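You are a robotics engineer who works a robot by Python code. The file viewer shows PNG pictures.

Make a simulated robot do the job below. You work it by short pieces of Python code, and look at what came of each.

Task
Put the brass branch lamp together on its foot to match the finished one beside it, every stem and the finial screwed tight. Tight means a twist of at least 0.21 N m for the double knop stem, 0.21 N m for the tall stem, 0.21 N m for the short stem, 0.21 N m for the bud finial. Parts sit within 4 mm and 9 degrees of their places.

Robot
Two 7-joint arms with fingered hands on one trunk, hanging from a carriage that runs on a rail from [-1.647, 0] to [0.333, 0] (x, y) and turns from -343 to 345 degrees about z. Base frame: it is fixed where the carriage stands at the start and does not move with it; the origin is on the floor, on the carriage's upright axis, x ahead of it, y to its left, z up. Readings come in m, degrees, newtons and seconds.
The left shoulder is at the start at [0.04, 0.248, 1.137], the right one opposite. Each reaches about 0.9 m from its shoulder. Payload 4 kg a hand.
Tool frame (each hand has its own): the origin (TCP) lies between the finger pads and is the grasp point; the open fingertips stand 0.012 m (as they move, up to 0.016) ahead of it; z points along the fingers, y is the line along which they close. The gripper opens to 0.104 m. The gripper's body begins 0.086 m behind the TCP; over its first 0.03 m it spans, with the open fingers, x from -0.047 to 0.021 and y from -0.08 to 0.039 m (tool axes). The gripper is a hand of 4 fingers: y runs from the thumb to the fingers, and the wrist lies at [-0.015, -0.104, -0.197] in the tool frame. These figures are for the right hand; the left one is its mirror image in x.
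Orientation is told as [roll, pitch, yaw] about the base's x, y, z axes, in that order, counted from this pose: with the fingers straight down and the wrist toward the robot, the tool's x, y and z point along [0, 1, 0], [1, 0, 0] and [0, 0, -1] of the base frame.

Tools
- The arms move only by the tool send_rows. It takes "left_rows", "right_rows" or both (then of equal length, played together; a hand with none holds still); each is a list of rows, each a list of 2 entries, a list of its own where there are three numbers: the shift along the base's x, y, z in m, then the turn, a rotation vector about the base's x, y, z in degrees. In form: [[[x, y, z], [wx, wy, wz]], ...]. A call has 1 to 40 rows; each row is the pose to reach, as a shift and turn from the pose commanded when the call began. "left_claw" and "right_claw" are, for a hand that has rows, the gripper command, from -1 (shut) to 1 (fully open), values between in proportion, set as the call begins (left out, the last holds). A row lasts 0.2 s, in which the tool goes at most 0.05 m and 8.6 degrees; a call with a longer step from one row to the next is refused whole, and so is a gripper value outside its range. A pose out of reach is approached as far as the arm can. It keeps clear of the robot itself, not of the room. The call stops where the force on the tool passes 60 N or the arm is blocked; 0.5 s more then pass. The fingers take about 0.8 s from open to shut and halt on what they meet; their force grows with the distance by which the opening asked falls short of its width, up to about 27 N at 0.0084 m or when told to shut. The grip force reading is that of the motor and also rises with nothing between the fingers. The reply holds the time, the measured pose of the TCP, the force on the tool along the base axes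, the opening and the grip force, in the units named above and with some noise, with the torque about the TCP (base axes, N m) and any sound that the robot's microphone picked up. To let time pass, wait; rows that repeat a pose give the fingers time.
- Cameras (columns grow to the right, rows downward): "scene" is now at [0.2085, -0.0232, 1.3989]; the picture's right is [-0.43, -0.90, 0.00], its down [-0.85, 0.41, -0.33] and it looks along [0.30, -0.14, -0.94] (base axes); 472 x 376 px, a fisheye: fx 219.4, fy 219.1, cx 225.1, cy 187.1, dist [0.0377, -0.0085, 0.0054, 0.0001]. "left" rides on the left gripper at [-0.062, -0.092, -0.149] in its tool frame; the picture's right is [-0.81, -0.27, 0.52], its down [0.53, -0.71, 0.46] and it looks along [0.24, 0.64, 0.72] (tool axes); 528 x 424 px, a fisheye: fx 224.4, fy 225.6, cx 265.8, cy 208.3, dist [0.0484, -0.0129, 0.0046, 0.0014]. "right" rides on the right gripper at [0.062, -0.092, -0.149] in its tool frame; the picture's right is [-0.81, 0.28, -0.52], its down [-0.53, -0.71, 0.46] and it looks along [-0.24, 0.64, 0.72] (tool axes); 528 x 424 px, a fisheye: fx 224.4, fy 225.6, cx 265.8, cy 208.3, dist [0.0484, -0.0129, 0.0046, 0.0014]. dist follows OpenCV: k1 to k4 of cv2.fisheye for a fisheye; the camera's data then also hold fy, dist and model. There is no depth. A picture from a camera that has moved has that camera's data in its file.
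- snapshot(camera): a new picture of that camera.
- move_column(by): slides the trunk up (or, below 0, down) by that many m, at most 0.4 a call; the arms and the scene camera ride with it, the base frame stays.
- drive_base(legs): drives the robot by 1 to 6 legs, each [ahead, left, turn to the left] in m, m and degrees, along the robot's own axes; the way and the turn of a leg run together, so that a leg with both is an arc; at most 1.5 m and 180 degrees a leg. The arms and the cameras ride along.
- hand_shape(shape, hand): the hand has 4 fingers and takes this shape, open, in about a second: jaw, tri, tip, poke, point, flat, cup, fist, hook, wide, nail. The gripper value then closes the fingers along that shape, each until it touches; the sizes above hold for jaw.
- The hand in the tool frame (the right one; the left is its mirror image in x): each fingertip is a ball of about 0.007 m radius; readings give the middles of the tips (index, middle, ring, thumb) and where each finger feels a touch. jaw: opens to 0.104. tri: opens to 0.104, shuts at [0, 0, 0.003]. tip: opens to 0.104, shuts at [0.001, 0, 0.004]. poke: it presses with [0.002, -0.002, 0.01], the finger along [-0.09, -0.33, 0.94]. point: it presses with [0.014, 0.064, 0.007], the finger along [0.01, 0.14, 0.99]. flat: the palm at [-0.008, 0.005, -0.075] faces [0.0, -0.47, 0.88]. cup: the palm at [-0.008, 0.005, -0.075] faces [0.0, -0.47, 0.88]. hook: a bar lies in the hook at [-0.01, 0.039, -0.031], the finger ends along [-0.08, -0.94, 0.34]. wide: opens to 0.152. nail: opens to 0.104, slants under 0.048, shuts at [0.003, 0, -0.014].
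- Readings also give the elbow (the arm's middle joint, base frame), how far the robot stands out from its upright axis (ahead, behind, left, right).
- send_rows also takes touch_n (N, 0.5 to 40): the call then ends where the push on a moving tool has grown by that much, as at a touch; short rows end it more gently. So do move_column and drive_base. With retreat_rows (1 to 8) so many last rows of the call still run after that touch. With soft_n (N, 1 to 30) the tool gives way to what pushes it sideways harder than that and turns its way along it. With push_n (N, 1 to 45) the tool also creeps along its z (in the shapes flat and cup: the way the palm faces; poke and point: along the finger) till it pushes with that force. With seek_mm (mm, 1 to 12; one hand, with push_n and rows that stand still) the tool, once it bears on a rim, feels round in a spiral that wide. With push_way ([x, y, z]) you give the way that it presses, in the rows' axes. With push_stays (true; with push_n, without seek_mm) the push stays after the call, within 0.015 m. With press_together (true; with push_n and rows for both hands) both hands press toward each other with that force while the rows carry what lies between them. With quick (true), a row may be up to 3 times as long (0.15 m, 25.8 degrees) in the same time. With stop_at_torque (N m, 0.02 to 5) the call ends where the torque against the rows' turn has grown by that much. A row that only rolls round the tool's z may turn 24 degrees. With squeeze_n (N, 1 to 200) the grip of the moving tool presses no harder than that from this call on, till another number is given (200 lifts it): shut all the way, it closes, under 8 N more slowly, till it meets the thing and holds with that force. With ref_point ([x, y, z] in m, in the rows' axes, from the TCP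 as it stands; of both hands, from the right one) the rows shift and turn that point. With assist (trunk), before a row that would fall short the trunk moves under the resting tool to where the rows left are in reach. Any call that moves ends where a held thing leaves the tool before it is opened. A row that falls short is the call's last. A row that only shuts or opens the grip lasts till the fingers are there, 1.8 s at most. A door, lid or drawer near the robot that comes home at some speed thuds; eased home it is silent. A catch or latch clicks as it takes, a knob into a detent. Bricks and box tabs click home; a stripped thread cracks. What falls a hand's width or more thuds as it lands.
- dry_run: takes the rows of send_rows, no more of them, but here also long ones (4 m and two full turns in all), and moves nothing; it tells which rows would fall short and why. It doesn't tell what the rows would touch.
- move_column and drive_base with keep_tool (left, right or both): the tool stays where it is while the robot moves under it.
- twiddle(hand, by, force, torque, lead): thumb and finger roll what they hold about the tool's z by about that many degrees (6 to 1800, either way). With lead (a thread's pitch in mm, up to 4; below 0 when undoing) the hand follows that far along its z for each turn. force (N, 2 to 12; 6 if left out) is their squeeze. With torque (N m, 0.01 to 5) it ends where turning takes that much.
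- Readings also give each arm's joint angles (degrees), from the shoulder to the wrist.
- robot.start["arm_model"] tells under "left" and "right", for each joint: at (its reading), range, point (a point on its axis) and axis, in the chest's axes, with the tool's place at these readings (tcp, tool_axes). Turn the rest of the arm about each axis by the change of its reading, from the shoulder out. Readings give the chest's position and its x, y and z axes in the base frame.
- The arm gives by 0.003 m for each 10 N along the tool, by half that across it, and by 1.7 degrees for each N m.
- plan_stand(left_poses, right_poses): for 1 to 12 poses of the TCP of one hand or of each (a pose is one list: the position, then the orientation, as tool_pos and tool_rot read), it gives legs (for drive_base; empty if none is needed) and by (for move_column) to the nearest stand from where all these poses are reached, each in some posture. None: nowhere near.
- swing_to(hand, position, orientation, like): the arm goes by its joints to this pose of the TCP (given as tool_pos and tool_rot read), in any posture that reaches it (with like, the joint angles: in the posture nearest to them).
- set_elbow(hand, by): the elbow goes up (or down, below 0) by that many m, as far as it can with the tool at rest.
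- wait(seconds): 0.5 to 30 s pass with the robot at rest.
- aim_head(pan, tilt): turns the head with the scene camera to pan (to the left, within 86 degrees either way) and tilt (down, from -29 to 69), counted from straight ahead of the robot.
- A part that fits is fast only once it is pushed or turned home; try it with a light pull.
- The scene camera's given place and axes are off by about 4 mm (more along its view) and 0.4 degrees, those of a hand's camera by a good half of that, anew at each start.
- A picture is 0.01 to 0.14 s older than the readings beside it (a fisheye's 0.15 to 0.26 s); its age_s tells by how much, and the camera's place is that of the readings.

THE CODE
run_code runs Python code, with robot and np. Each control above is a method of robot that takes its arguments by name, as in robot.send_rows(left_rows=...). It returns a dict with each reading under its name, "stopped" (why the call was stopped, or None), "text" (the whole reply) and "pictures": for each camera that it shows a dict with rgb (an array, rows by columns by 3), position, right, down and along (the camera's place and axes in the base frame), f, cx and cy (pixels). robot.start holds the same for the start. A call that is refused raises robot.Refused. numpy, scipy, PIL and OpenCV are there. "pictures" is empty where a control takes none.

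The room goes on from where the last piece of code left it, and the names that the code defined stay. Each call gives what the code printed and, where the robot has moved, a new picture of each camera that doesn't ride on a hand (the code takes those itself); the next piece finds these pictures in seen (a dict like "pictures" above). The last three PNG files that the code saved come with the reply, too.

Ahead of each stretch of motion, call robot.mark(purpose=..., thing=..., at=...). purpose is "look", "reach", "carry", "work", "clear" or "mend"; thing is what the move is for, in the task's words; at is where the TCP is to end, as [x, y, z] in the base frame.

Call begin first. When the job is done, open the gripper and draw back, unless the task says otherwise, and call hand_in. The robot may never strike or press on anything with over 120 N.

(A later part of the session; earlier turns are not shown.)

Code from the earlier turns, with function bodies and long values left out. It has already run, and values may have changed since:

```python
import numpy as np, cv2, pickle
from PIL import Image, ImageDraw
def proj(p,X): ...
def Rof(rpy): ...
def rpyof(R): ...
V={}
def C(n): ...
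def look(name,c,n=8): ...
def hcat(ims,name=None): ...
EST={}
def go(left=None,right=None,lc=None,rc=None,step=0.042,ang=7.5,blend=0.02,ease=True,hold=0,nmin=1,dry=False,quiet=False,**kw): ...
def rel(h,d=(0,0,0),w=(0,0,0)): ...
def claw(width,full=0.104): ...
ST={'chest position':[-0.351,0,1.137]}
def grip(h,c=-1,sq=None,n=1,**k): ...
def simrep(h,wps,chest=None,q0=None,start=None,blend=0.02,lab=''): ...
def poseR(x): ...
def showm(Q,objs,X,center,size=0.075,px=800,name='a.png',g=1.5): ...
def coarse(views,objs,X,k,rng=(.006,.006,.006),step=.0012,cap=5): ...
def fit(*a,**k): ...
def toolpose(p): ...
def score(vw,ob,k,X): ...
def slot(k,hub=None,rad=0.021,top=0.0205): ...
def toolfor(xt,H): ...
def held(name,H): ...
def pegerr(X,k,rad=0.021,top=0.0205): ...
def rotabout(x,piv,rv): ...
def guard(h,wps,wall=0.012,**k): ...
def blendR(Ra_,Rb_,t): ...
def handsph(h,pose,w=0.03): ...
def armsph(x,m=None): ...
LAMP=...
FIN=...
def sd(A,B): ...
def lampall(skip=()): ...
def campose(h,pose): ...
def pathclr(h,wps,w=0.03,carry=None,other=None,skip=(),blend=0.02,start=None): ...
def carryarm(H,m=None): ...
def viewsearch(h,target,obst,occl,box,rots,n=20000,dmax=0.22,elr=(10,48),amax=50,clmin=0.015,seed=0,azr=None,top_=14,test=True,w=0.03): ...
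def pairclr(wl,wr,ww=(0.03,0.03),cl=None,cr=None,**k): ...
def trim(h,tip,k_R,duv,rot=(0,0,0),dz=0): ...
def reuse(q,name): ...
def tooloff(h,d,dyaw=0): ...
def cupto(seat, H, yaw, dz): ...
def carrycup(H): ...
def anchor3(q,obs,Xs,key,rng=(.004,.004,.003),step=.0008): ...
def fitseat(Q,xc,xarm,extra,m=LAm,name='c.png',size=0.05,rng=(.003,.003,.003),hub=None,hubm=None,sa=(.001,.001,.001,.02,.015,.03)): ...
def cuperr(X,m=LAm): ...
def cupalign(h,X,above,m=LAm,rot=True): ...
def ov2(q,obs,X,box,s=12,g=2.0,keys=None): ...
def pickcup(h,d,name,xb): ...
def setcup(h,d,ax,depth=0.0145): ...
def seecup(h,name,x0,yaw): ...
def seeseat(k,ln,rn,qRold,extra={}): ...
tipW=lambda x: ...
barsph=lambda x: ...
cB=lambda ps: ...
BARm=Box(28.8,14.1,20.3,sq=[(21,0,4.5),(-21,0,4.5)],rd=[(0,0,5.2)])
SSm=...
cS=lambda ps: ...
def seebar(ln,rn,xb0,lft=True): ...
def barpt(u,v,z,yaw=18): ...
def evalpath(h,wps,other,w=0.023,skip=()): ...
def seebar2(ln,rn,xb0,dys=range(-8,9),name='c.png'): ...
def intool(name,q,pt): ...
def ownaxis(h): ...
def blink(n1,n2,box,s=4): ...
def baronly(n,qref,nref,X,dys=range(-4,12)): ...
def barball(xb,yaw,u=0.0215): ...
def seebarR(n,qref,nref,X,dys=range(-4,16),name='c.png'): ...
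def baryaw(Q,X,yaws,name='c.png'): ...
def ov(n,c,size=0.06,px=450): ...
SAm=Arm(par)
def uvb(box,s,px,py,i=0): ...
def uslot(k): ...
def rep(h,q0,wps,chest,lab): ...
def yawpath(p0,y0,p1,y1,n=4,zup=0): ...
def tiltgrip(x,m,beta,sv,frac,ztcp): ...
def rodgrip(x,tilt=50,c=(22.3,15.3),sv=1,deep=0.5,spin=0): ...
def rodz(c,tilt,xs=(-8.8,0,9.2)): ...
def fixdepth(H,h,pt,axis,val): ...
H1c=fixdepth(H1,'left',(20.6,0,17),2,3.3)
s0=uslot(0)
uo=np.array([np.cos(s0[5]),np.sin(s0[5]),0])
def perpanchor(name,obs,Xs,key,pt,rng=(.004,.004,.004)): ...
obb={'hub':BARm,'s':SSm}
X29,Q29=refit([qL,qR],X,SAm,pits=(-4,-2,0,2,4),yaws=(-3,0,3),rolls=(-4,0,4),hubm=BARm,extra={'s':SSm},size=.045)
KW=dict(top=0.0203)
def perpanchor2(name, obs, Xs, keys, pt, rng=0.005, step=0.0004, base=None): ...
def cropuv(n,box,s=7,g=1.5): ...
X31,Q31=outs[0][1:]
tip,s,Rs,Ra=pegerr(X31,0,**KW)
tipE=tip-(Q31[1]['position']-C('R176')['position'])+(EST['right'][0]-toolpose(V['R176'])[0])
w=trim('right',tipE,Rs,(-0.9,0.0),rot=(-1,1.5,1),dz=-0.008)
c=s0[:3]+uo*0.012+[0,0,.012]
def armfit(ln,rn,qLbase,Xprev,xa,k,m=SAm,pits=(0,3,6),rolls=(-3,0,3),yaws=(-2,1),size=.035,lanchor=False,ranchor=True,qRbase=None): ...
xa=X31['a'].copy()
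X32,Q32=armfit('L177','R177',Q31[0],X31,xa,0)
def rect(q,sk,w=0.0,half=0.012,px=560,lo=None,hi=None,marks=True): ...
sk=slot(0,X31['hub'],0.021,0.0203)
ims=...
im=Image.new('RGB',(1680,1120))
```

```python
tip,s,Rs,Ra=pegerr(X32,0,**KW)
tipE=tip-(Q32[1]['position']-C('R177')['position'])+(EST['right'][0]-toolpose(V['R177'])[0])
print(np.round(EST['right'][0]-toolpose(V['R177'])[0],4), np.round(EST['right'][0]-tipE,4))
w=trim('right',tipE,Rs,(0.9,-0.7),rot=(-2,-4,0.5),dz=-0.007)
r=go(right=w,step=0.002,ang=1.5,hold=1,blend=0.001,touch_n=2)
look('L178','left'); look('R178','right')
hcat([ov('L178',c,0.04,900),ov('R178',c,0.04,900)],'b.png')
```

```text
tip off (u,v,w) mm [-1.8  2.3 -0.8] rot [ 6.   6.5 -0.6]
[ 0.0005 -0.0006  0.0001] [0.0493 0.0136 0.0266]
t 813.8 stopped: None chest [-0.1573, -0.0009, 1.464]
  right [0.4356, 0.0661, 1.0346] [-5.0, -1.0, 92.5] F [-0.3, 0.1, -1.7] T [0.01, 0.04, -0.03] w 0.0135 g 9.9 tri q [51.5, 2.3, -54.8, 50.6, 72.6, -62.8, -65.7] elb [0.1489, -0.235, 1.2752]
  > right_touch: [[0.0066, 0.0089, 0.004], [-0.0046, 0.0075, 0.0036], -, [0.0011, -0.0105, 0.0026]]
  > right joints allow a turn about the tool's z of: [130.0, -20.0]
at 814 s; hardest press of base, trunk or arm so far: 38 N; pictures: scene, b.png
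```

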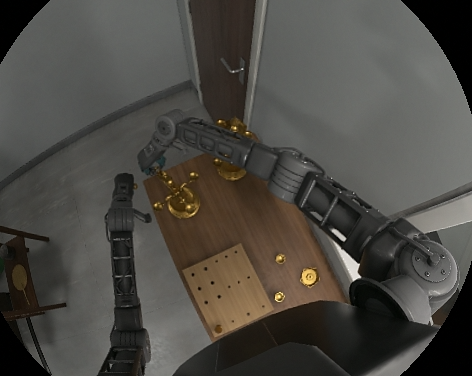

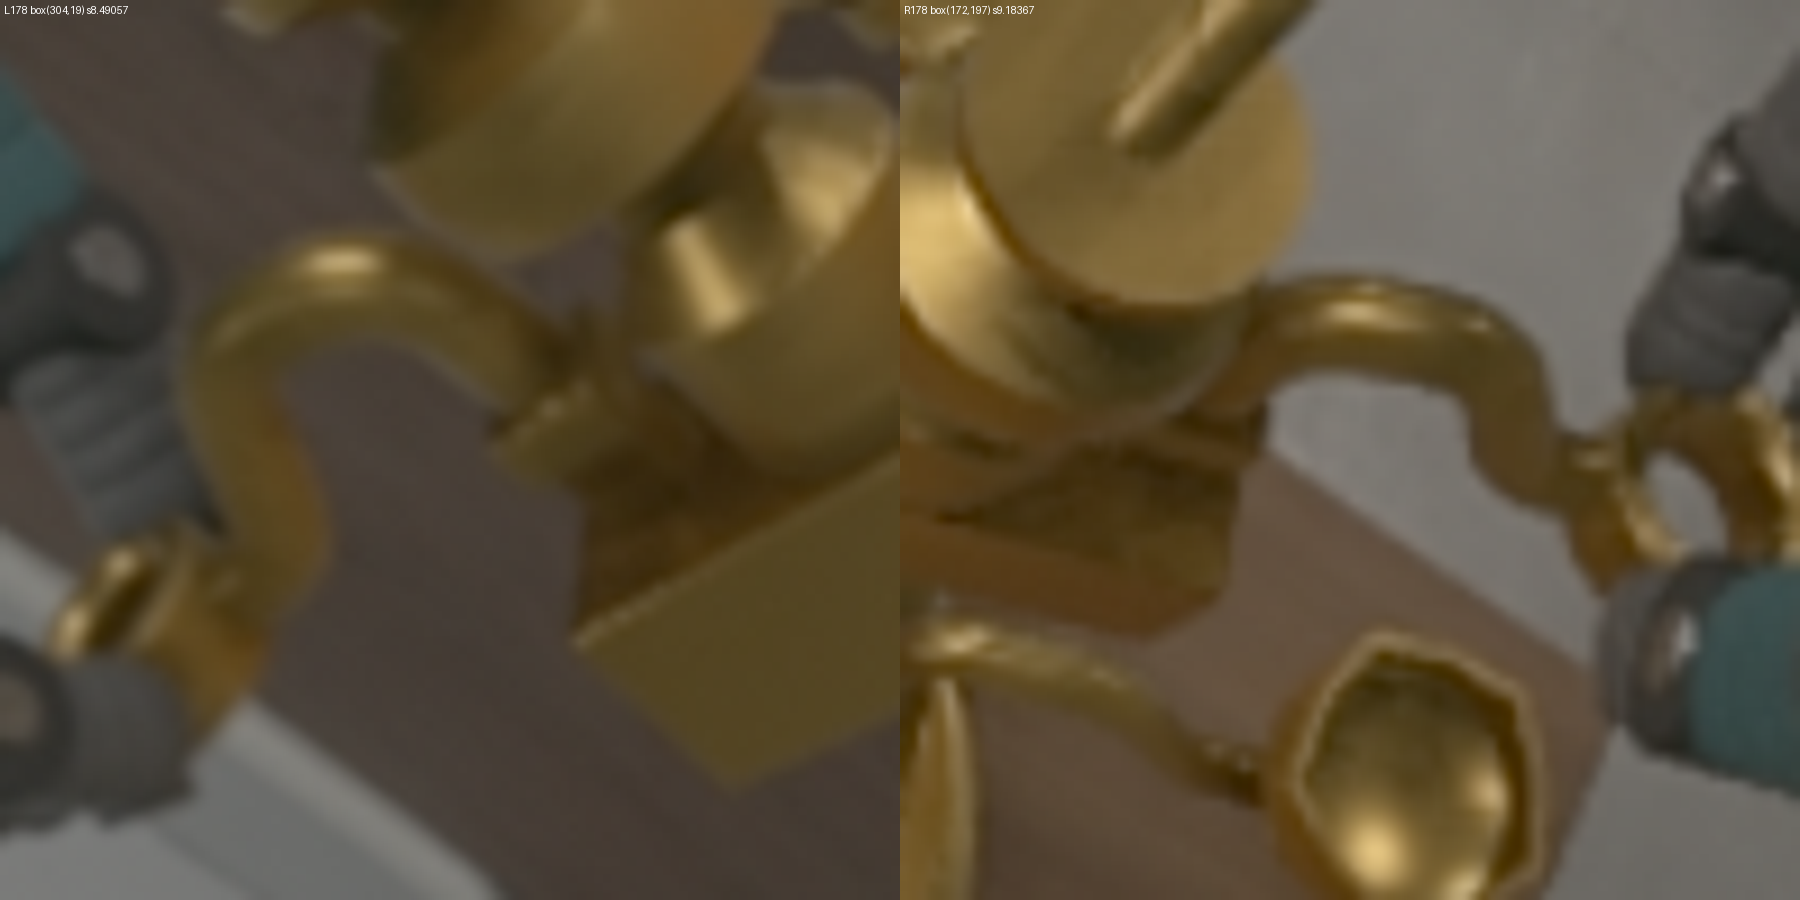

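```python
xa=s0.copy(); xa[2]+=0.007
X33,Q33=armfit('L178','R178',Q31[0],X31,xa,0,pits=(-3,0,3),rolls=(-3,0,3),yaws=(-2,1))
```

```text
R178 shift [ 3.2 -1.3 -0.1] score 683
899 tip off (u,v,w) mm [ -0.3   0.2 -10.1] rot [-0.7 -0.3  0.1]
885 tip off (u,v,w) mm [-1.1  2.6 -9.1] rot [ 2.3  2.3 -2.1]
851 tip off (u,v,w) mm [ 0.  -0.8 -9.9] rot [-3.1  0.9 -2.1]
892 tip off (u,v,w) mm [-1.4  1.1 -9.1] rot [0.9 3.2 0.2]
911 tip off (u,v,w) mm [-1.4  0.1 -9.5] rot [-1.1  3.4  0.5]
833 tip off (u,v,w) mm [-0.8  0.6 -9.2] rot [-0.9  2.4 -2.7]
at 814 s; hardest press of base, trunk or arm so far: 38 N; pictures: c.png
```

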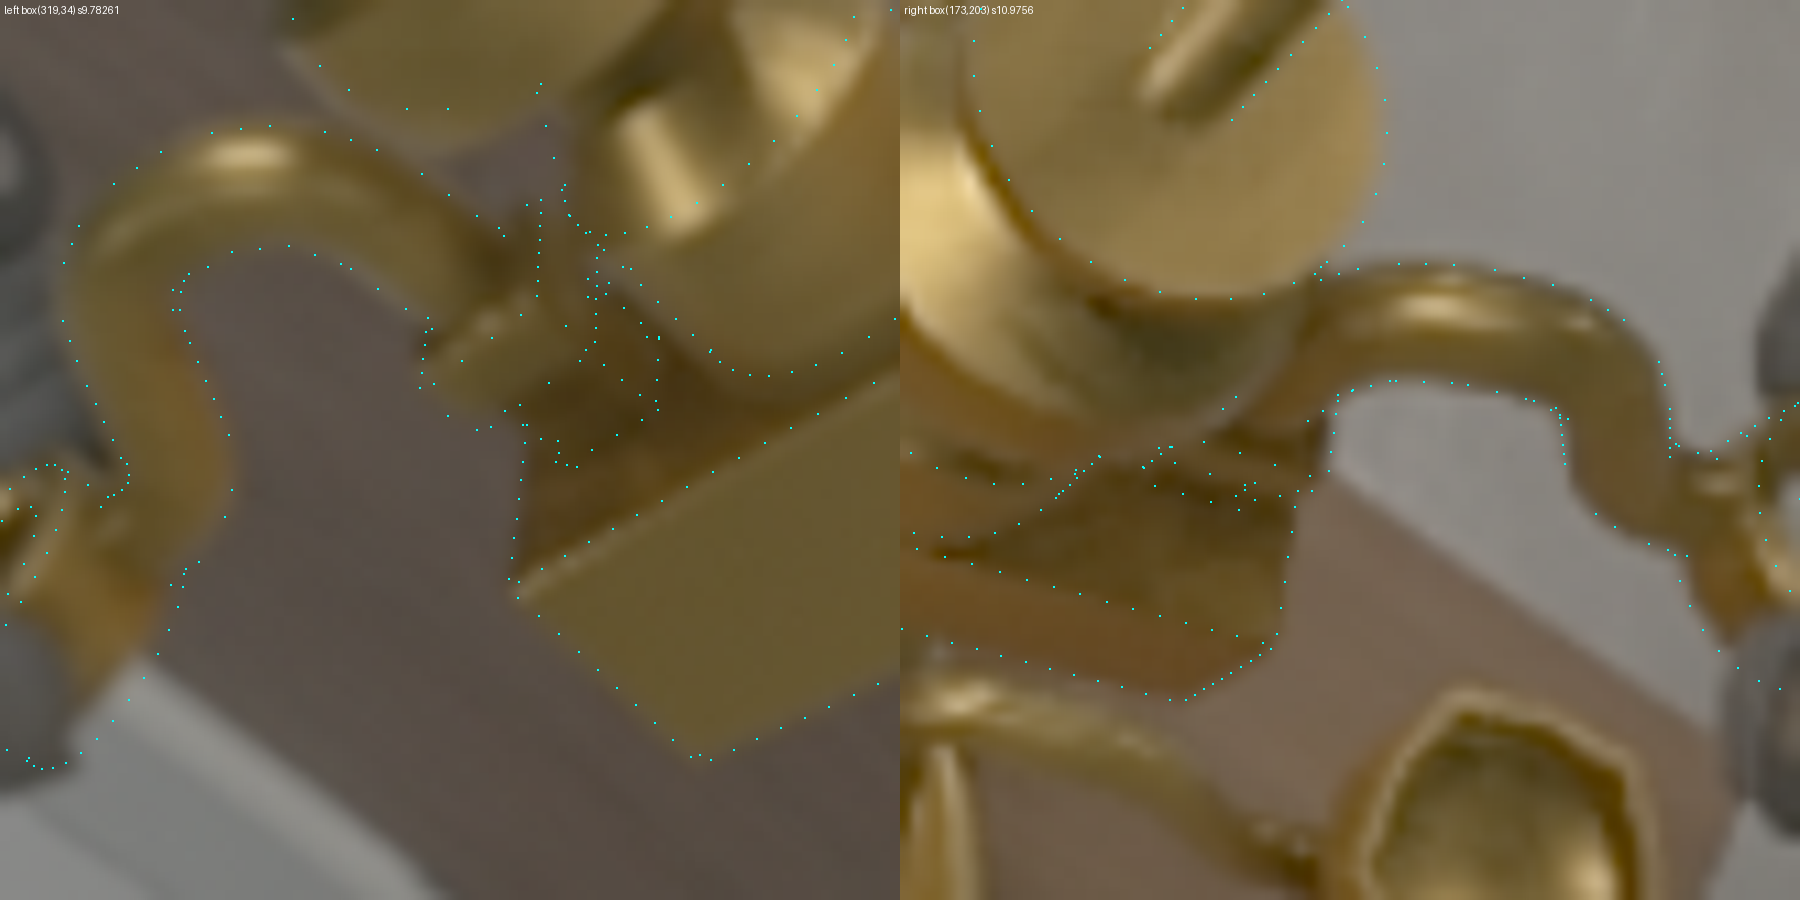

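```python
r=go(right=[rel('right',(0,0,-0.009))],step=0.002,hold=1,touch_n=2.5)
look('L179','left'); look('R179','right')
xa=s0.copy(); xa[2]+=0.0005
X34,Q34=armfit('L179','R179',Q31[0],X31,xa,0,pits=(-3,0,3),rolls=(-2,1),yaws=(0,))
```

```text
t 815.6 stopped: None chest [-0.1572, -0.0008, 1.464]
  right [0.4365, 0.0655, 1.0249] [-5.1, -1.0, 92.5] F [-0.1, 0.3, -0.4] T [0.02, -0.02, -0.04] w 0.0135 g 10.6 tri q [51.2, 1.8, -54.7, 49.2, 72.7, -62.1, -66.9] elb [0.1451, -0.2339, 1.2728]
  > right_touch: [[0.0076, 0.0082, 0.004], [-0.0051, 0.0075, 0.004], -, [0.002, -0.0108, 0.0031]]
  > right joints allow a turn about the tool's z of: [120.0, -20.0]
R179 shift [ 1.3 -1.7 -0.7] score 663
838 tip off (u,v,w) mm [ -0.3  -1.3 -17.4] rot [-2.2  0.5  0. ]
840 tip off (u,v,w) mm [ -1.   -0.6 -16.9] rot [-2.   3.5 -1.6]
810 tip off (u,v,w) mm [ -0.8   0.9 -18. ] rot [0.4 2.4 0.1]
839 tip off (u,v,w) mm [ -0.5   0.7 -17.6] rot [ 0.6  0.2 -0.7]
765 tip off (u,v,w) mm [  1.5   1.6 -18.8] rot [ 1.4 -2.6  0.2]
802 tip off (u,v,w) mm [  0.2  -1.  -17.9] rot [-1.9 -0.9 -0. ]
at 816 s; hardest press of base, trunk or arm so far: 38 N; pictures: scene, c.png
```

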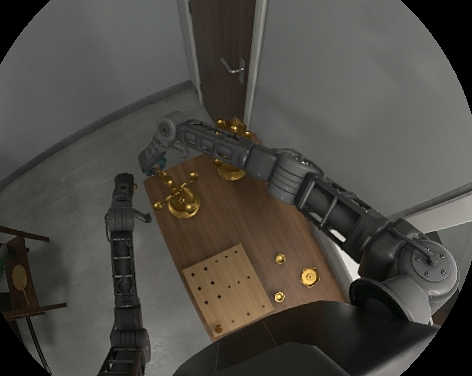

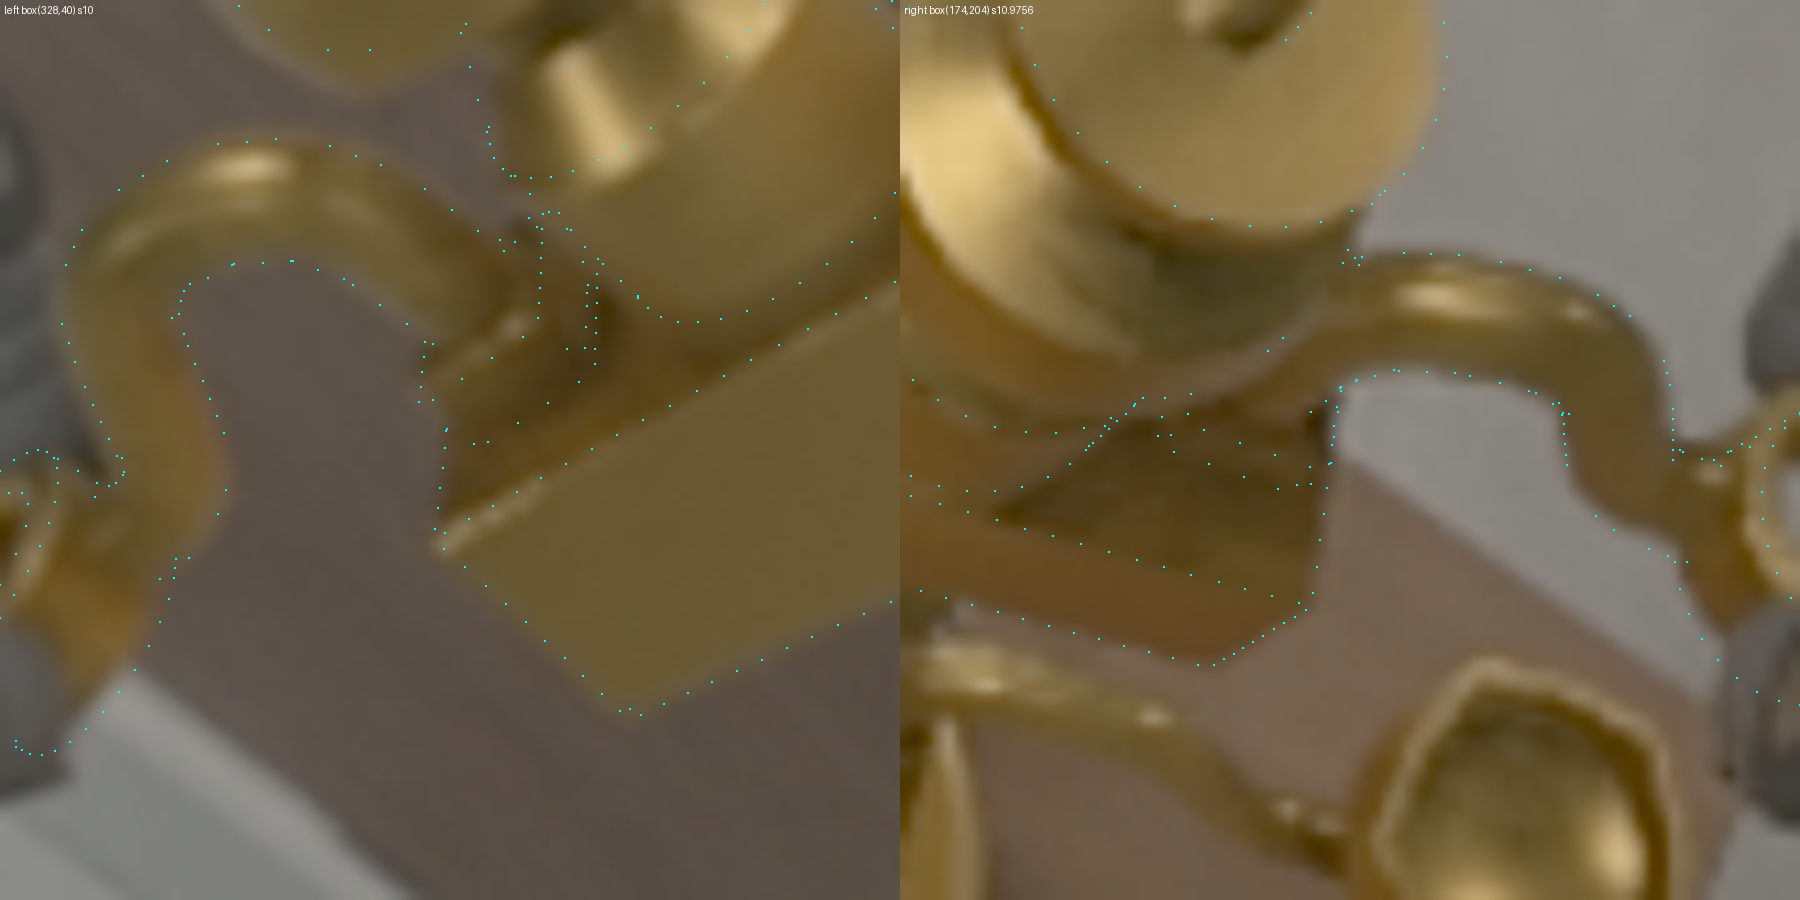

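```python
XA0=s0.copy(); LAMP['ua0']=armsph(XA0,SAm)
s2=uslot(2); uo2=np.array([np.cos(s2[5]),np.sin(s2[5]),0])
x=s2.copy(); x[:3]+=uo2*0.008+[0,0,0.0176+0.008]
t2=toolfor(x,H1c); print(np.round(t2[0],4),np.round(rpyof(t2[1]),1))
cL,aL=campose('left',t2); print('left cam',np.round(cL,3),'in slot frame',np.round(poseR(s2).T@(cL-s2[:3])*1e3))
t2e=toolfor(s2,H1c)
SL=np.vstack([handsph('left',t2,0.008),handsph('left',t2e,0.008),handsph('left',t2e,0.04)])
obst=np.vstack([lampall(),FIN,SL,armsph(x,SAm)])
occl=np.vstack([handsph('left',t2,0.008),lampall(('bar','ss')),FIN])
tgt=s2[:3]+[0,0,0.008]
res=viewsearch('right',tgt,obst,occl,[(0.38,0.56),(-0.16,0.05),(0.97,1.1)],[(-50,50),(-60,20),(40,130)],n=40000,dmax=0.2,elr=(10,45),amax=45,clmin=0.02,azr=(70,150),w=0.04,top_=16)
```

```text
[0.3237 0.0203 1.0561] [ 45.2   8.7 -68.4]
left cam [0.155 0.041 1.13 ] in slot frame [183. -77. 118.]
[1440  342  342    0]
0 [ 0.119 42.179 25.575 92.645  0.023  0.019] [0.485 0.039 1.   ] [ -5. -32.  68.] m24 j6 41[ 35.   3. -33.  48.  93. -41. -90.][ 0.09 -0.25  1.21]
1 [ 0.125 36.665 23.252 84.458  0.022  0.02 ] [0.478 0.043 1.053] [-50. -19.  99.] m24 j6 28[  30.   13.  -42.   71.   88.  -29. -113.][ 0.06 -0.3   1.2 ]
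2 [ 0.129 41.145 19.059 71.249  0.02   0.018] [0.47  0.017 1.06 ] [-20. -51.  69.] m24 j6 34[  18.    3.  -20.   68.  107.  -36. -113.][ 0.01 -0.26  1.16]
3 [ 0.13  42.359 22.731 74.099  0.023  0.018] [0.455 0.041 1.097] [-49. -43.  99.] m24 j6 37[  19.    6.  -24.   73.  108.  -41. -128.][ 0.01 -0.27  1.17]
4 [ 0.134 43.148 37.395 94.376  0.026  0.018] [0.478 0.037 1.008] [ 10. -29.  56.] m24 j6 42[ 36.   5. -34.  49.  90. -43. -70.][ 0.1  -0.26  1.22]
5 [ 0.135 36.201 23.891 76.764  0.028  0.019] [0.457 0.042 1.06 ] [-24. -45.  84.] m24 j6 42[  24.    6.  -27.   65.  103.  -44. -108.][ 0.04 -0.27  1.18]
6 [ 0.136 39.053 17.173 80.423  0.023  0.02 ] [ 0.475 -0.011  0.979] [-12. -25.  64.] m24 j6 30[ 30.  13. -40.  62.  80. -30. -72.][ 0.06 -0.3   1.2 ]
7 [ 0.136 40.162 16.578 82.957  0.035  0.02 ] [0.487 0.006 1.025] [-31. -31.  80.] m24 j6 30[  27.   11.  -34.   66.   92.  -30. -102.][ 0.05 -0.29  1.19]
8 [ 0.137 31.718 21.52  71.604  0.022  0.017] [0.459 0.021 1.038] [-25. -37.  78.] m24 j6 31[ 23.  12. -33.  72.  94. -32. -97.][ 0.03 -0.3   1.18]
9 [ 0.142 33.348 29.617 70.591  0.024  0.012] [0.452 0.005 1.007] [ 12. -33.  43.] m24 j6 29[ 23.  13. -34.  69.  85. -29. -58.][ 0.03 -0.3   1.18]
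10 [ 0.142 39.485 23.518 76.529  0.034  0.019] [ 0.482 -0.005  1.045] [-41. -23.  81.] m24 j6 18[ 29.  20. -47.  78.  68. -19. -75.][ 0.05 -0.34  1.2 ]
11 [ 0.142 41.574 25.629 82.478  0.034  0.02 ] [ 0.494 -0.004  1.042] [-49.  -7.  88.] m24 j6 23[ 34.  20. -53.  77.  46. -23. -66.][ 0.07 -0.34  1.21]
12 [ 0.143 36.463 13.744 75.055  0.033  0.02 ] [ 0.477 -0.015  1.015] [-37. -23.  78.] m24 j6 18[ 28.  19. -46.  74.  74. -18. -81.][ 0.05 -0.34  1.2 ]
13 [ 0.144 39.995 20.071 70.173  0.032  0.017] [ 0.471 -0.009  1.061] [-38. -37.  77.] m24 j6 19[  19.   15.  -34.   79.   95.  -20. -103.][ 0.01 -0.32  1.17]
14 [ 0.147 40.292 36.454 82.681  0.034  0.015] [ 0.479 -0.011  1.012] [-14. -18.  65.] m24 j6 34[ 35.  16. -46.  69.  62. -34. -49.][ 0.08 -0.32  1.21]
15 [ 0.147 39.213 39.375 89.827  0.032  0.017] [0.472 0.048 1.054] [-26. -25.  90.] m24 j6 42[ 36.  10. -41.  64.  86. -43. -90.][ 0.09 -0.29  1.22]
at 816 s; hardest press of base, trunk or arm so far: 38 N; pictures: none, as the robot has not moved
```

```python
vR2=(np.array([0.472,0.040,1.062]),Rof([-25,-35,86]))
c_,a_=campose('right',vR2); d=tgt-c_; print('cam',np.round(c_,3),'D %.3f an %.0f el %.0f az %.0f'%(np.linalg.norm(d),np.degrees(np.arccos(d@a_/np.linalg.norm(d))),np.degrees(np.arcsin(-d[2]/np.linalg.norm(d))),np.degrees(np.arctan2(d[1],d[0]))), 'clr',sd(handsph('right',vR2,0.04),obst))
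wR=[rel('right',(0.006,0,0.026)),vR2]
guard('right',wR); pathclr('right',wR,w=0.04,skip=('ua0',),blend=0.01); pathclr('right',wR,w=0.04,blend=0.01)
cA=carryarm(H1c,SAm)
wL=[(np.array([0.34,0.15,1.06]),blendR(EST['left'][1],t2[1],0.5)),(t2[0]+[-0.012,0.025,0.012],blendR(EST['left'][1],t2[1],0.93)),t2]
simrep('left',wL); pathclr('left',wL,w=0.008,carry=cA)
pairclr(wL,wR,ww=(0.008,0.04),cl=cA,step=0.035,ang=7,blend=0.012)
go(left=wL,right=wR,step=0.035,ang=7,blend=0.012,dry=True);
```

```text
cam [ 0.344 -0.089  1.098] D 0.145 an 41 el 33 az 86 clr 0.038641936831296346
right clr [0.082 0.284 0.015] q [ 30.   9. -33.  65.  94. -42. -98.] elb [ 0.067 -0.284  1.198] margin j2 25 min|j6| 42
right hand-lamp/fin/zmin[/load-lamp/zmin][/other] [0.027 0.047 1.014] at [0.   0.99 0.  ]
right hand-lamp/fin/zmin[/load-lamp/zmin][/other] [0.006 0.047 1.014] at [0.   0.99 0.  ]
 left clr wall/table/lamp [0.441 0.272 0.268] end elbow [-0.044  0.317  1.154] q [ 10.  16. -48. 112.  -8. -63. -32.] margin j4 25
left hand-lamp/fin/zmin[/load-lamp/zmin][/other] [0.025 0.174 0.997 0.007 0.969] at [0.98 0.99 0.   0.99 0.  ]
9 rows; hand-hand [16 24 40 63 75 83 77 49 39]
9 rows: every row is in reach
left fingertips at the last pose, as now bent (base frame): [[0.323, 0.014, 1.046], [0.334, 0.017, 1.058], [0.298, 0.006, 1.12], [0.321, 0.032, 1.055]]
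right fingertips at the last pose, as now bent (base frame): [[0.467, 0.055, 1.064], [0.483, 0.049, 1.07], [0.464, -0.004, 1.117], [0.473, 0.028, 1.051]]
at 816 s; hardest press of base, trunk or arm so far: 38 N; pictures: scene
```

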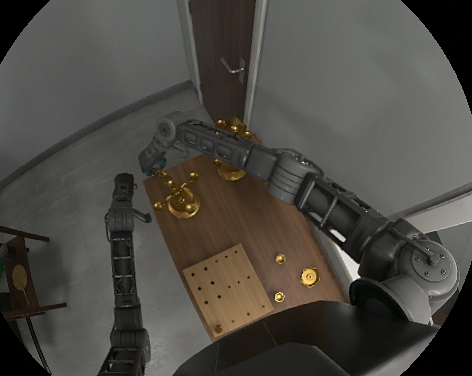

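```python
chest=np.array(ST['chest position'])
for p_,r_ in (([0.475,0.05,1.07],[-25,-30,90]),([0.475,0.055,1.075],[-28,-32,95]),([0.48,0.055,1.06],[-20,-28,88]),([0.48,0.06,1.075],[-35,-28,100]),([0.475,0.06,1.085],[-30,-36,95])):
    ps=(np.array(p_),Rof(r_)); c_,a_=campose('right',ps); d=tgt-c_; D=np.linalg.norm(d)
    print(p_,r_,'D %.3f an %.0f el %.0f az %.0f'%(D,np.degrees(np.arccos(d@a_/D)),np.degrees(np.arcsin(-d[2]/D)),np.degrees(np.arctan2(d[1],d[0]))), 'clr %.3f'%sd(handsph('right',ps,0.036),obst),end=' ')
    simrep('right',[rel('right',(0.006,0,0.026)),ps])
```

```text
[0.475, 0.05, 1.07] [-25, -30, 90] D 0.152 an 43 el 40 az 91 clr 0.044  right clr wall/table/lamp [0.088 0.308 0.037] end elbow [ 0.088 -0.283  1.213] q [ 35.   9. -37.  64.  90. -44. -94.] margin j2 25
[0.475, 0.055, 1.075] [-28, -32, 95] D 0.152 an 44 el 38 az 94 clr 0.045  right clr wall/table/lamp [0.093 0.303 0.031] end elbow [ 0.09  -0.274  1.214] q [  35.    8.  -35.   61.   94.  -48. -102.] margin j2 25
[0.48, 0.055, 1.06] [-20, -28, 88] D 0.151 an 44 el 42 az 97 clr 0.039  right clr wall/table/lamp [0.1   0.309 0.042] end elbow [ 0.102 -0.271  1.224] q [ 38.   7. -38.  58.  89. -47. -91.] margin j2 25
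[0.48, 0.06, 1.075] [-35, -28, 100] D 0.146 an 45 el 37 az 97 clr 0.048  right clr wall/table/lamp [0.093 0.306 0.039] end elbow [ 0.092 -0.273  1.215] q [  36.    7.  -36.   61.   93.  -46. -108.] margin j2 25
[0.475, 0.06, 1.085] [-30, -36, 95] D 0.146 an 47 el 38 az 93 clr 0.043  right clr wall/table/lamp [0.092 0.298 0.029] end elbow [ 0.082 -0.27   1.207] q [  33.    7.  -32.   62.   97.  -47. -106.] margin j2 25
at 816 s; hardest press of base, trunk or arm so far: 38 N; pictures: none, as the robot has not moved
```

```python
vR2=(np.array([0.48,0.055,1.072]),Rof([-35,-28,100]))
robot.mark(purpose='clear',thing='far short arm',at=[float(v) for v in vR2[0]])
r=grip('right',claw(0.036),n=2)
wR=[rel('right',(0.006,0,0.026)),vR2]; guard('right',wR)
robot.mark(purpose='carry',thing='second short arm to the near socket of the bar hub',at=[float(v) for v in t2[0]])
r=go(left=wL,right=wR,step=0.03,ang=6,blend=0.012,hold=1)
look('L180','left'); look('R180','right')
c=s2[:3]+uo2*0.01+[0,0,.015]
hcat([ov('L180',c,0.06,900),ov('R180',c,0.06,900)],'b.png')
```

```text
t 817.0 stopped: None chest [-0.1571, -0.0008, 1.464]
  right [0.4365, 0.0653, 1.025] [-5.1, -1.0, 92.5] F [-0.1, -0.3, -0.3] T [0.04, -0.01, 0.0] w 0.0361 g 0.1 tri q [51.2, 1.8, -54.7, 49.2, 72.7, -62.2, -66.9] elb [0.1451, -0.2339, 1.2728]
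  > right_mean force: [-0.01, 0.03, -0.31]
  > right joints allow a turn about the tool's z of: [120.0, -20.0]
  tips [[0.0093, 0.0247, 0.0039], [-0.0094, 0.0264, 0.0047], [-0.0248, -0.0067, -0.0555], [0.0001, -0.0253, 0.0025]]
right clr [0.092 0.303 0.035] q [  35.    8.  -36.   61.   94.  -47. -108.] elb [ 0.091 -0.275  1.214] margin j2 25 min|j6| 47
t 820.0 stopped: None chest [-0.1572, -0.0009, 1.464]
  left [0.3235, 0.02, 1.0551] [45.2, 8.8, -68.7] F [0.5, 0.6, -0.2] T [-0.01, 0.0, 0.03] w 0.0032 g 8.7 tri q [9.7, 16.7, -48.0, 112.1, -7.9, -63.3, -31.8] elb [-0.0435, 0.3173, 1.1536]
  right [0.4807, 0.0547, 1.0721] [-35.4, -28.0, 100.1] F [-0.4, -0.6, 0.4] T [0.02, 0.01, 0.03] w 0.0362 g 0.1 tri q [35.2, 7.3, -35.1, 60.8, 93.3, -47.2, -108.9] elb [0.0898, -0.2731, 1.2162]
  > left_touch: [[-0.0082, 0.0035, 0.003], [0.0096, 0.0025, 0.0049], -, [0.0015, -0.0058, 0.0026]]
  > left joints allow a turn about the tool's z of: [140.0, -70.0]
  > right joints allow a turn about the tool's z of: [60.0, -140.0]
at 820 s; hardest press of base, trunk or arm so far: 38 N; pictures: scene, b.png
```

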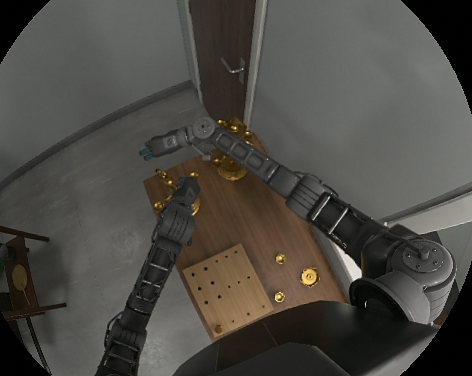

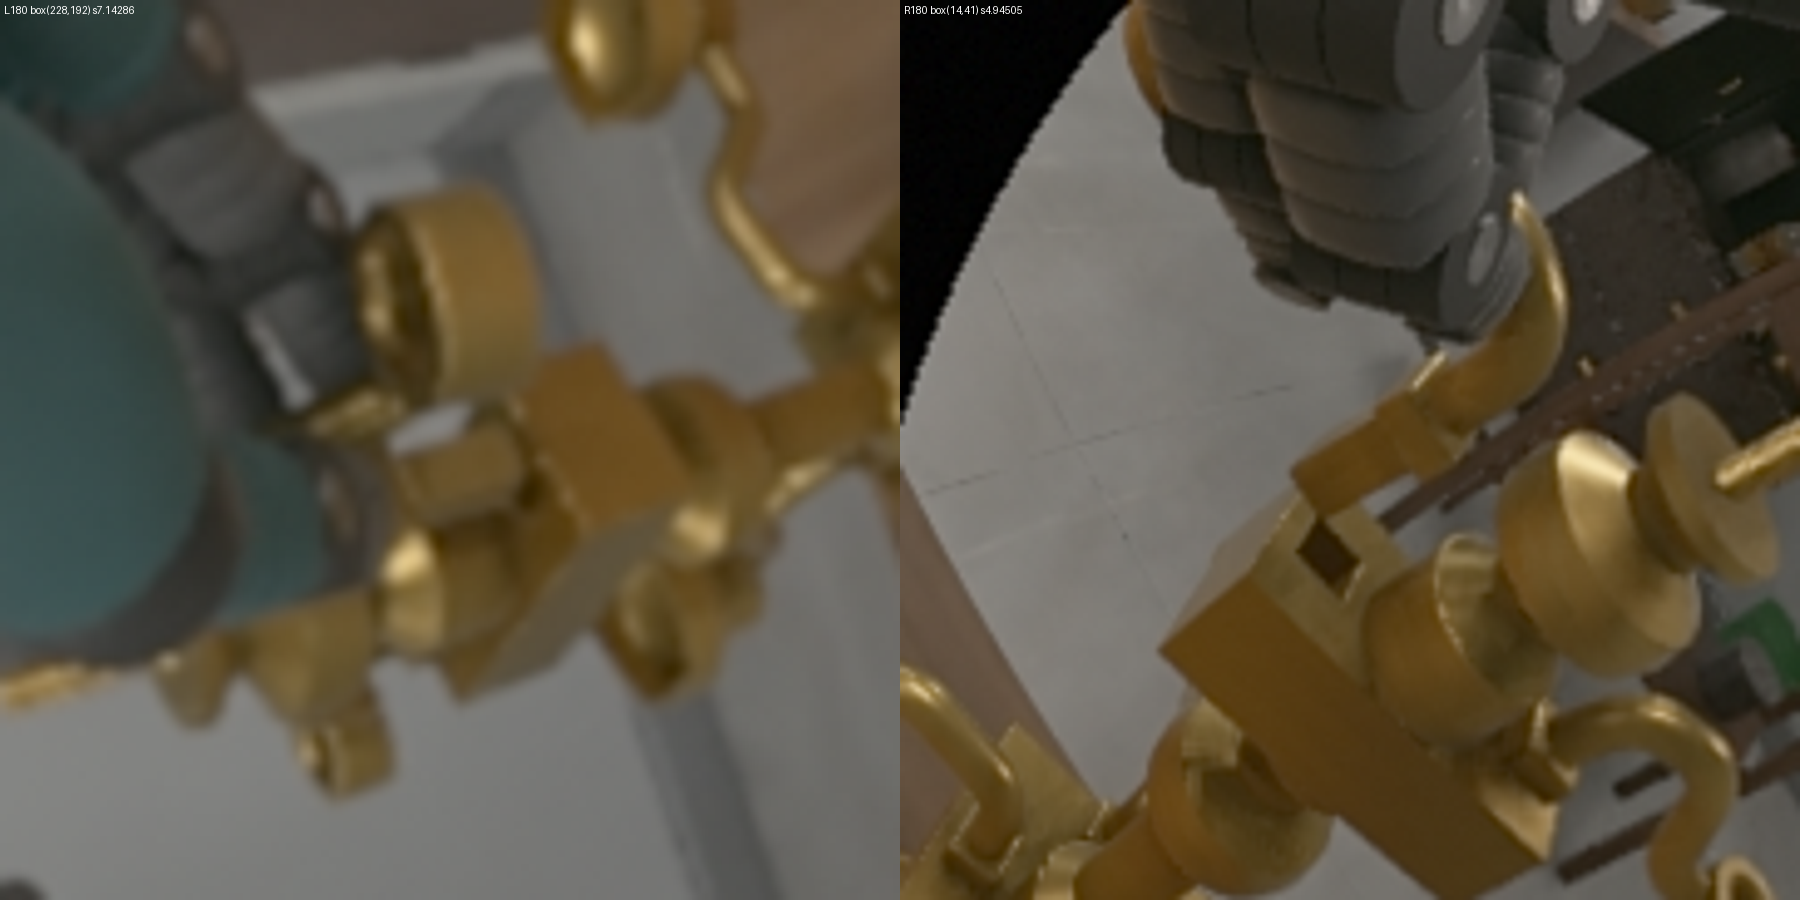

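```python
Xb={'hub':X31['hub'],'s':X31['s']}
qL=perpanchor2('L180',obb,Xb,('hub','s'),s2[:3]); qR=perpanchor2('R180',obb,Xb,('hub','s'),s2[:3])
xa=held('L180',H1c); xa[:3]+=qL['position']-C('L180')['position']
X={'a':xa,'hub':X31['hub'],'s':X31['s'],'f':XA0}; pegerr(X,2,**KW)
showm([qL,qR],{'a':SAm,'hub':BARm,'s':SSm,'f':SAm},X,c,size=.05,px=900,name='c.png');
```

```text
L180 shift [-0.8 -1.4 -1.2] score 362
R180 shift [ 2.3 -0.9 -1.5] score 670
tip off (u,v,w) mm [7.9 1.3 7.8] rot [-0.  -0.1 -0.7]
at 820 s; hardest press of base, trunk or arm so far: 38 N; pictures: c.png
```

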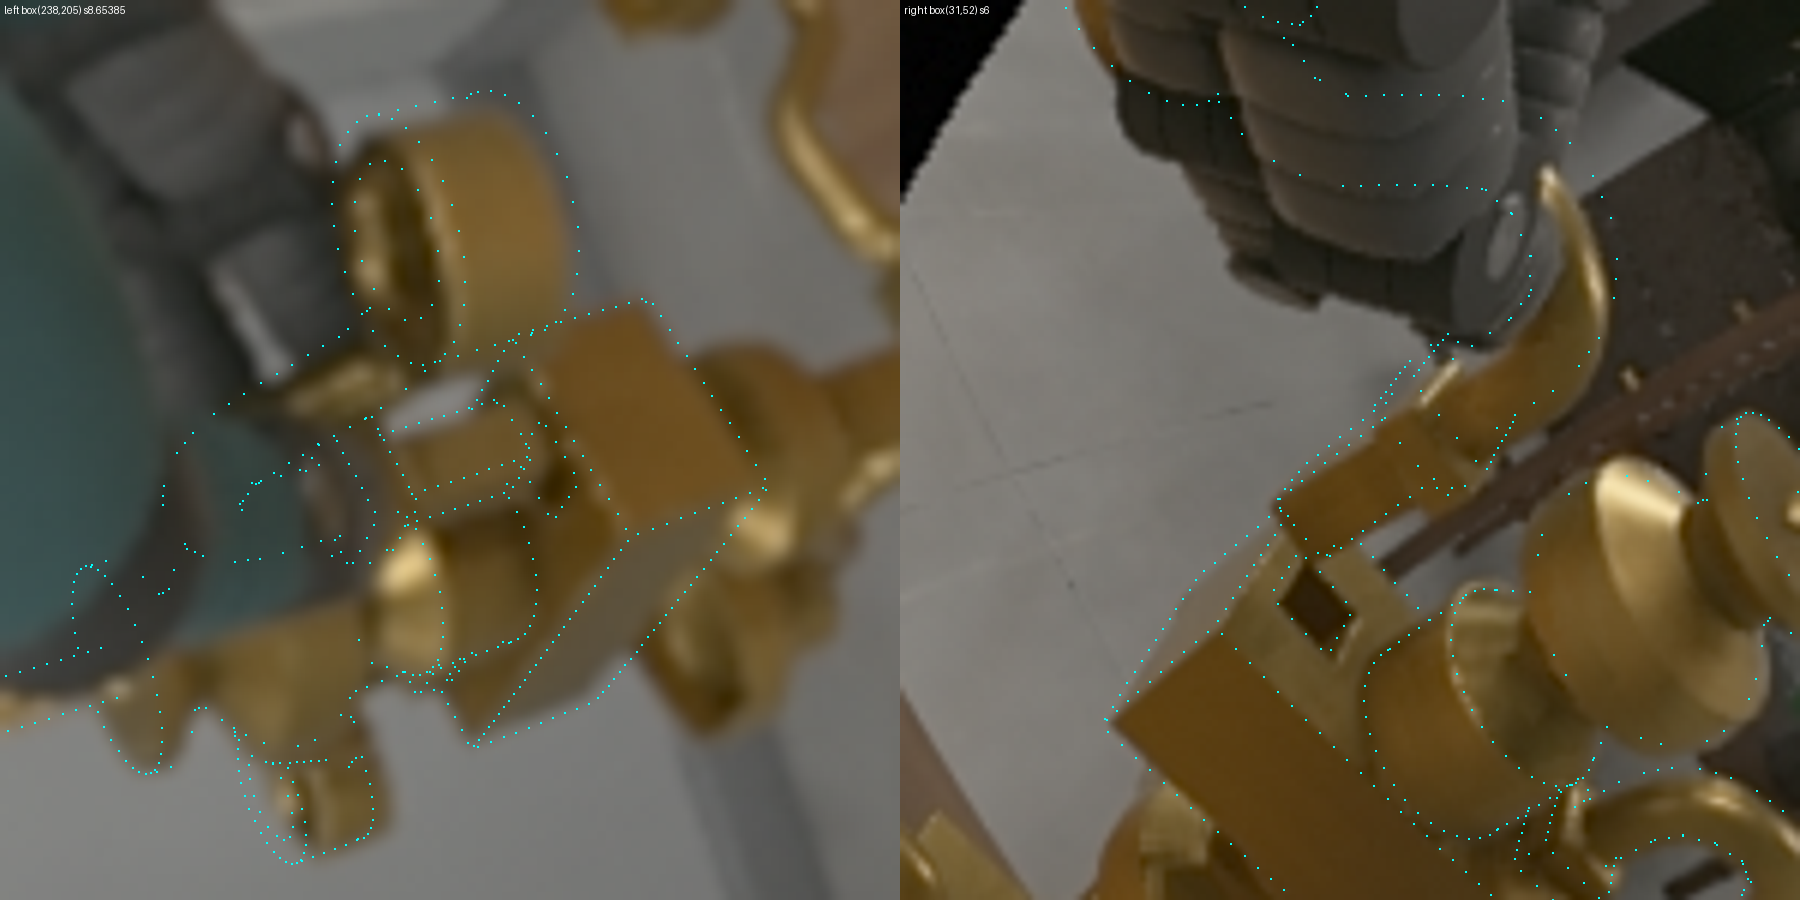

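```python
def armfit2(qL,qR,Xprev,xa,k,m=SAm,pits=(0,3,6),rolls=(-3,0,3),yaws=(-2,1),size=.035,rng=.003,n=6,piv=(24,0,6)):
    ob_={'a':m,'hub':BARm,'s':SSm}; outs=[]
    for p_ in pits:
      for r_ in rolls:
        for y_ in yaws:
            X={kk:Xprev[kk] for kk in('hub','s')}; X['a']=rotabout(xa,piv,[r_,p_,y_]); X=coarse([qL,qR],ob_,X,'a',rng=(rng,)*3,step=.001)
            outs.append((score([qL,qR],ob_,'a',X),X))
    outs.sort(key=lambda t:-t[0]); o2=[]
    for sc,X in outs[:n]:
        Xf,Qf=fit([qL,qR],ob_,X,{'a':[.001,.001,.001,.03,.03,.03],'hub':[.0003,.0003,.0003,.003,.003,.01],'s':[1e-4]*3},ws=(2,1.4,1.0),vs=(.0006,.05),use={(j,kk) for j in range(2) for kk in('a','hub')},verbose=False)
        sc=score(Qf,ob_,'a',Xf); print('%.0f'%sc,end=' '); pegerr(Xf,k,**KW); o2.append((sc,Xf,Qf))
    o2.sort(key=lambda t:-t[0]); X,Q=o2[0][1:]; xa_=X['a']
    showm(Q,ob_,X,xa_[:3]+poseR(xa_)@[0.006,0,-0.005],size=size,px=900,name='c.png',g=1.8); return X,Q
X35,Q35=armfit2(qL,qR,Xb,xa,2,pits=(-6,-4,-2,0),rolls=(-3,0,3),yaws=(-3,0,3),size=.04)
```

```text
871 tip off (u,v,w) mm [ 7.6 -3.1  3.8] rot [-4.  -4.1 -0.1]
863 tip off (u,v,w) mm [ 7.1 -4.7  4.1] rot [-5.2 -3.7  1.1]
808 tip off (u,v,w) mm [ 7.7 -0.6  3.8] rot [ 1.4 -3.5 -0.2]
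876 tip off (u,v,w) mm [ 7.7 -5.2  2.5] rot [-4.3 -5.3  2.6]
775 tip off (u,v,w) mm [ 7.5 -0.9  4.1] rot [-2.4 -3.5 -4.9]
813 tip off (u,v,w) mm [ 8.1 -2.9  2.5] rot [-0.3 -5.7  2.4]
at 820 s; hardest press of base, trunk or arm so far: 38 N; pictures: c.png
```

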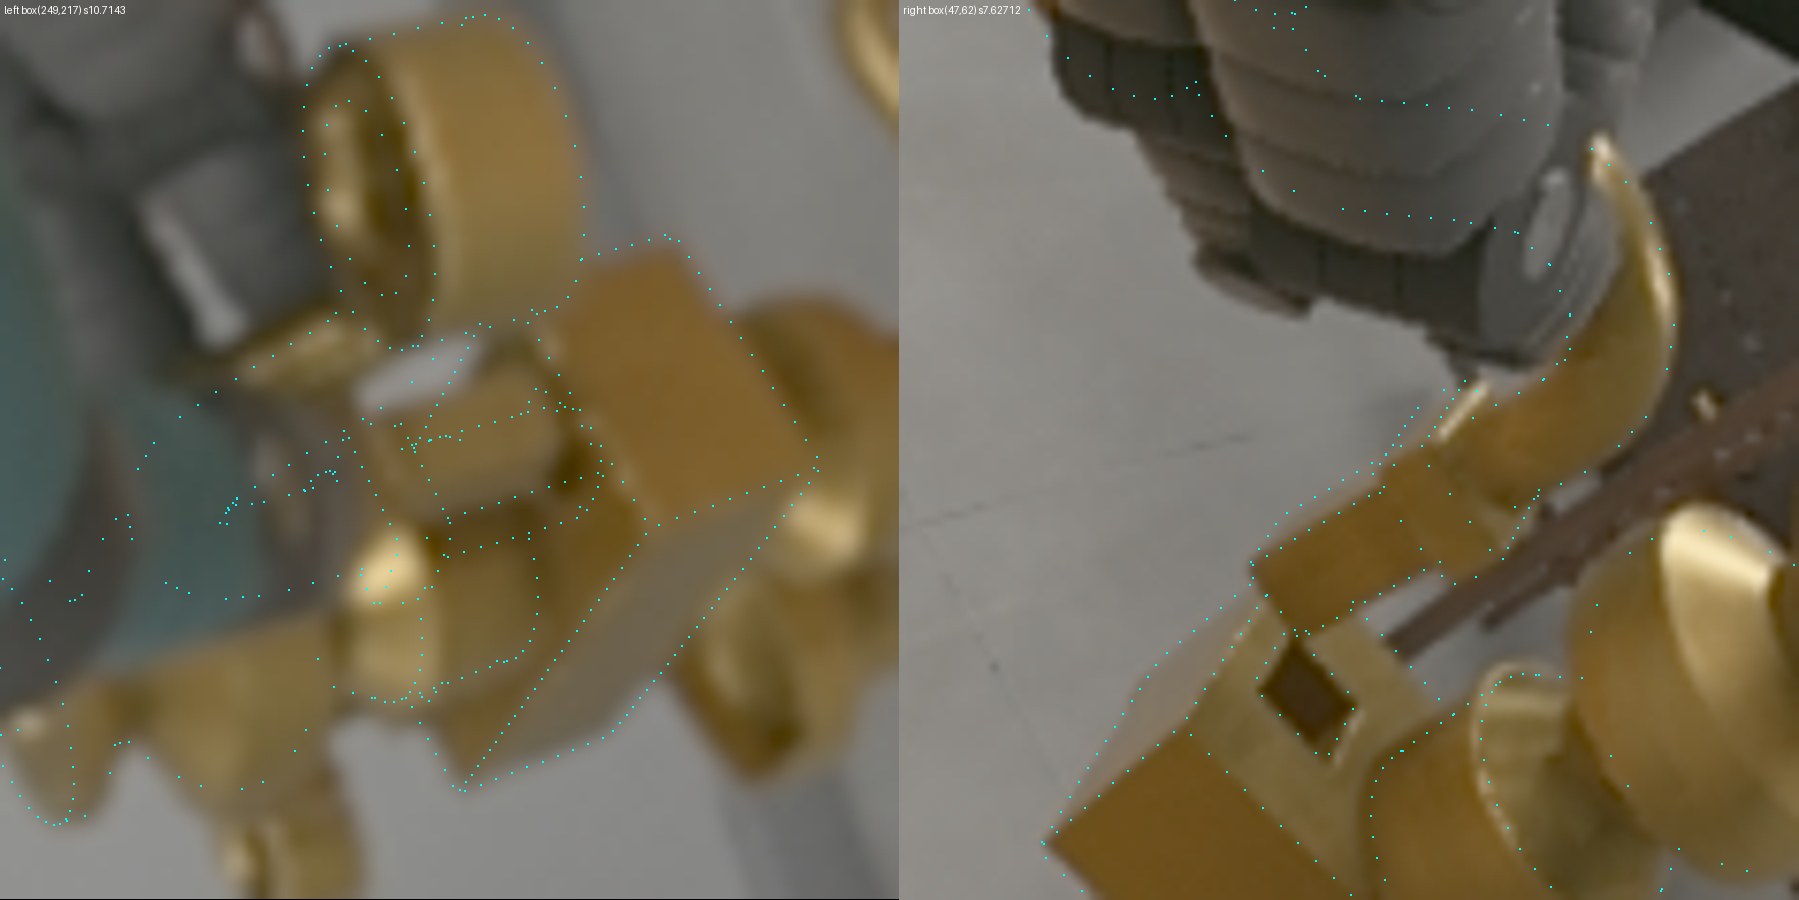

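```python
def gridcrop(n,box,s,g=1.7,stepg=5):
    im=cropuv(n,box,s,g); d=ImageDraw.Draw(im)
    for u in range((box[0]+stepg-1)//stepg*stepg,box[2],stepg):
        x=(u-box[0]+.5)*s; d.line([x,0,x,8],fill=(255,255,255)); d.text((x+2,8),str(u),fill=(255,255,255))
    for v in range((box[1]+stepg-1)//stepg*stepg,box[3],stepg):
        y=(v-box[1]+.5)*s; d.line([0,y,8,y],fill=(255,255,255)); d.text((10,y-5),str(v),fill=(255,255,255))
    return im
hcat([gridcrop('L180',(272,232,317,277),20),gridcrop('R180',(82,95,142,155),15)],'b.png')
```

```text
at 820 s; hardest press of base, trunk or arm so far: 38 N; pictures: b.png
```

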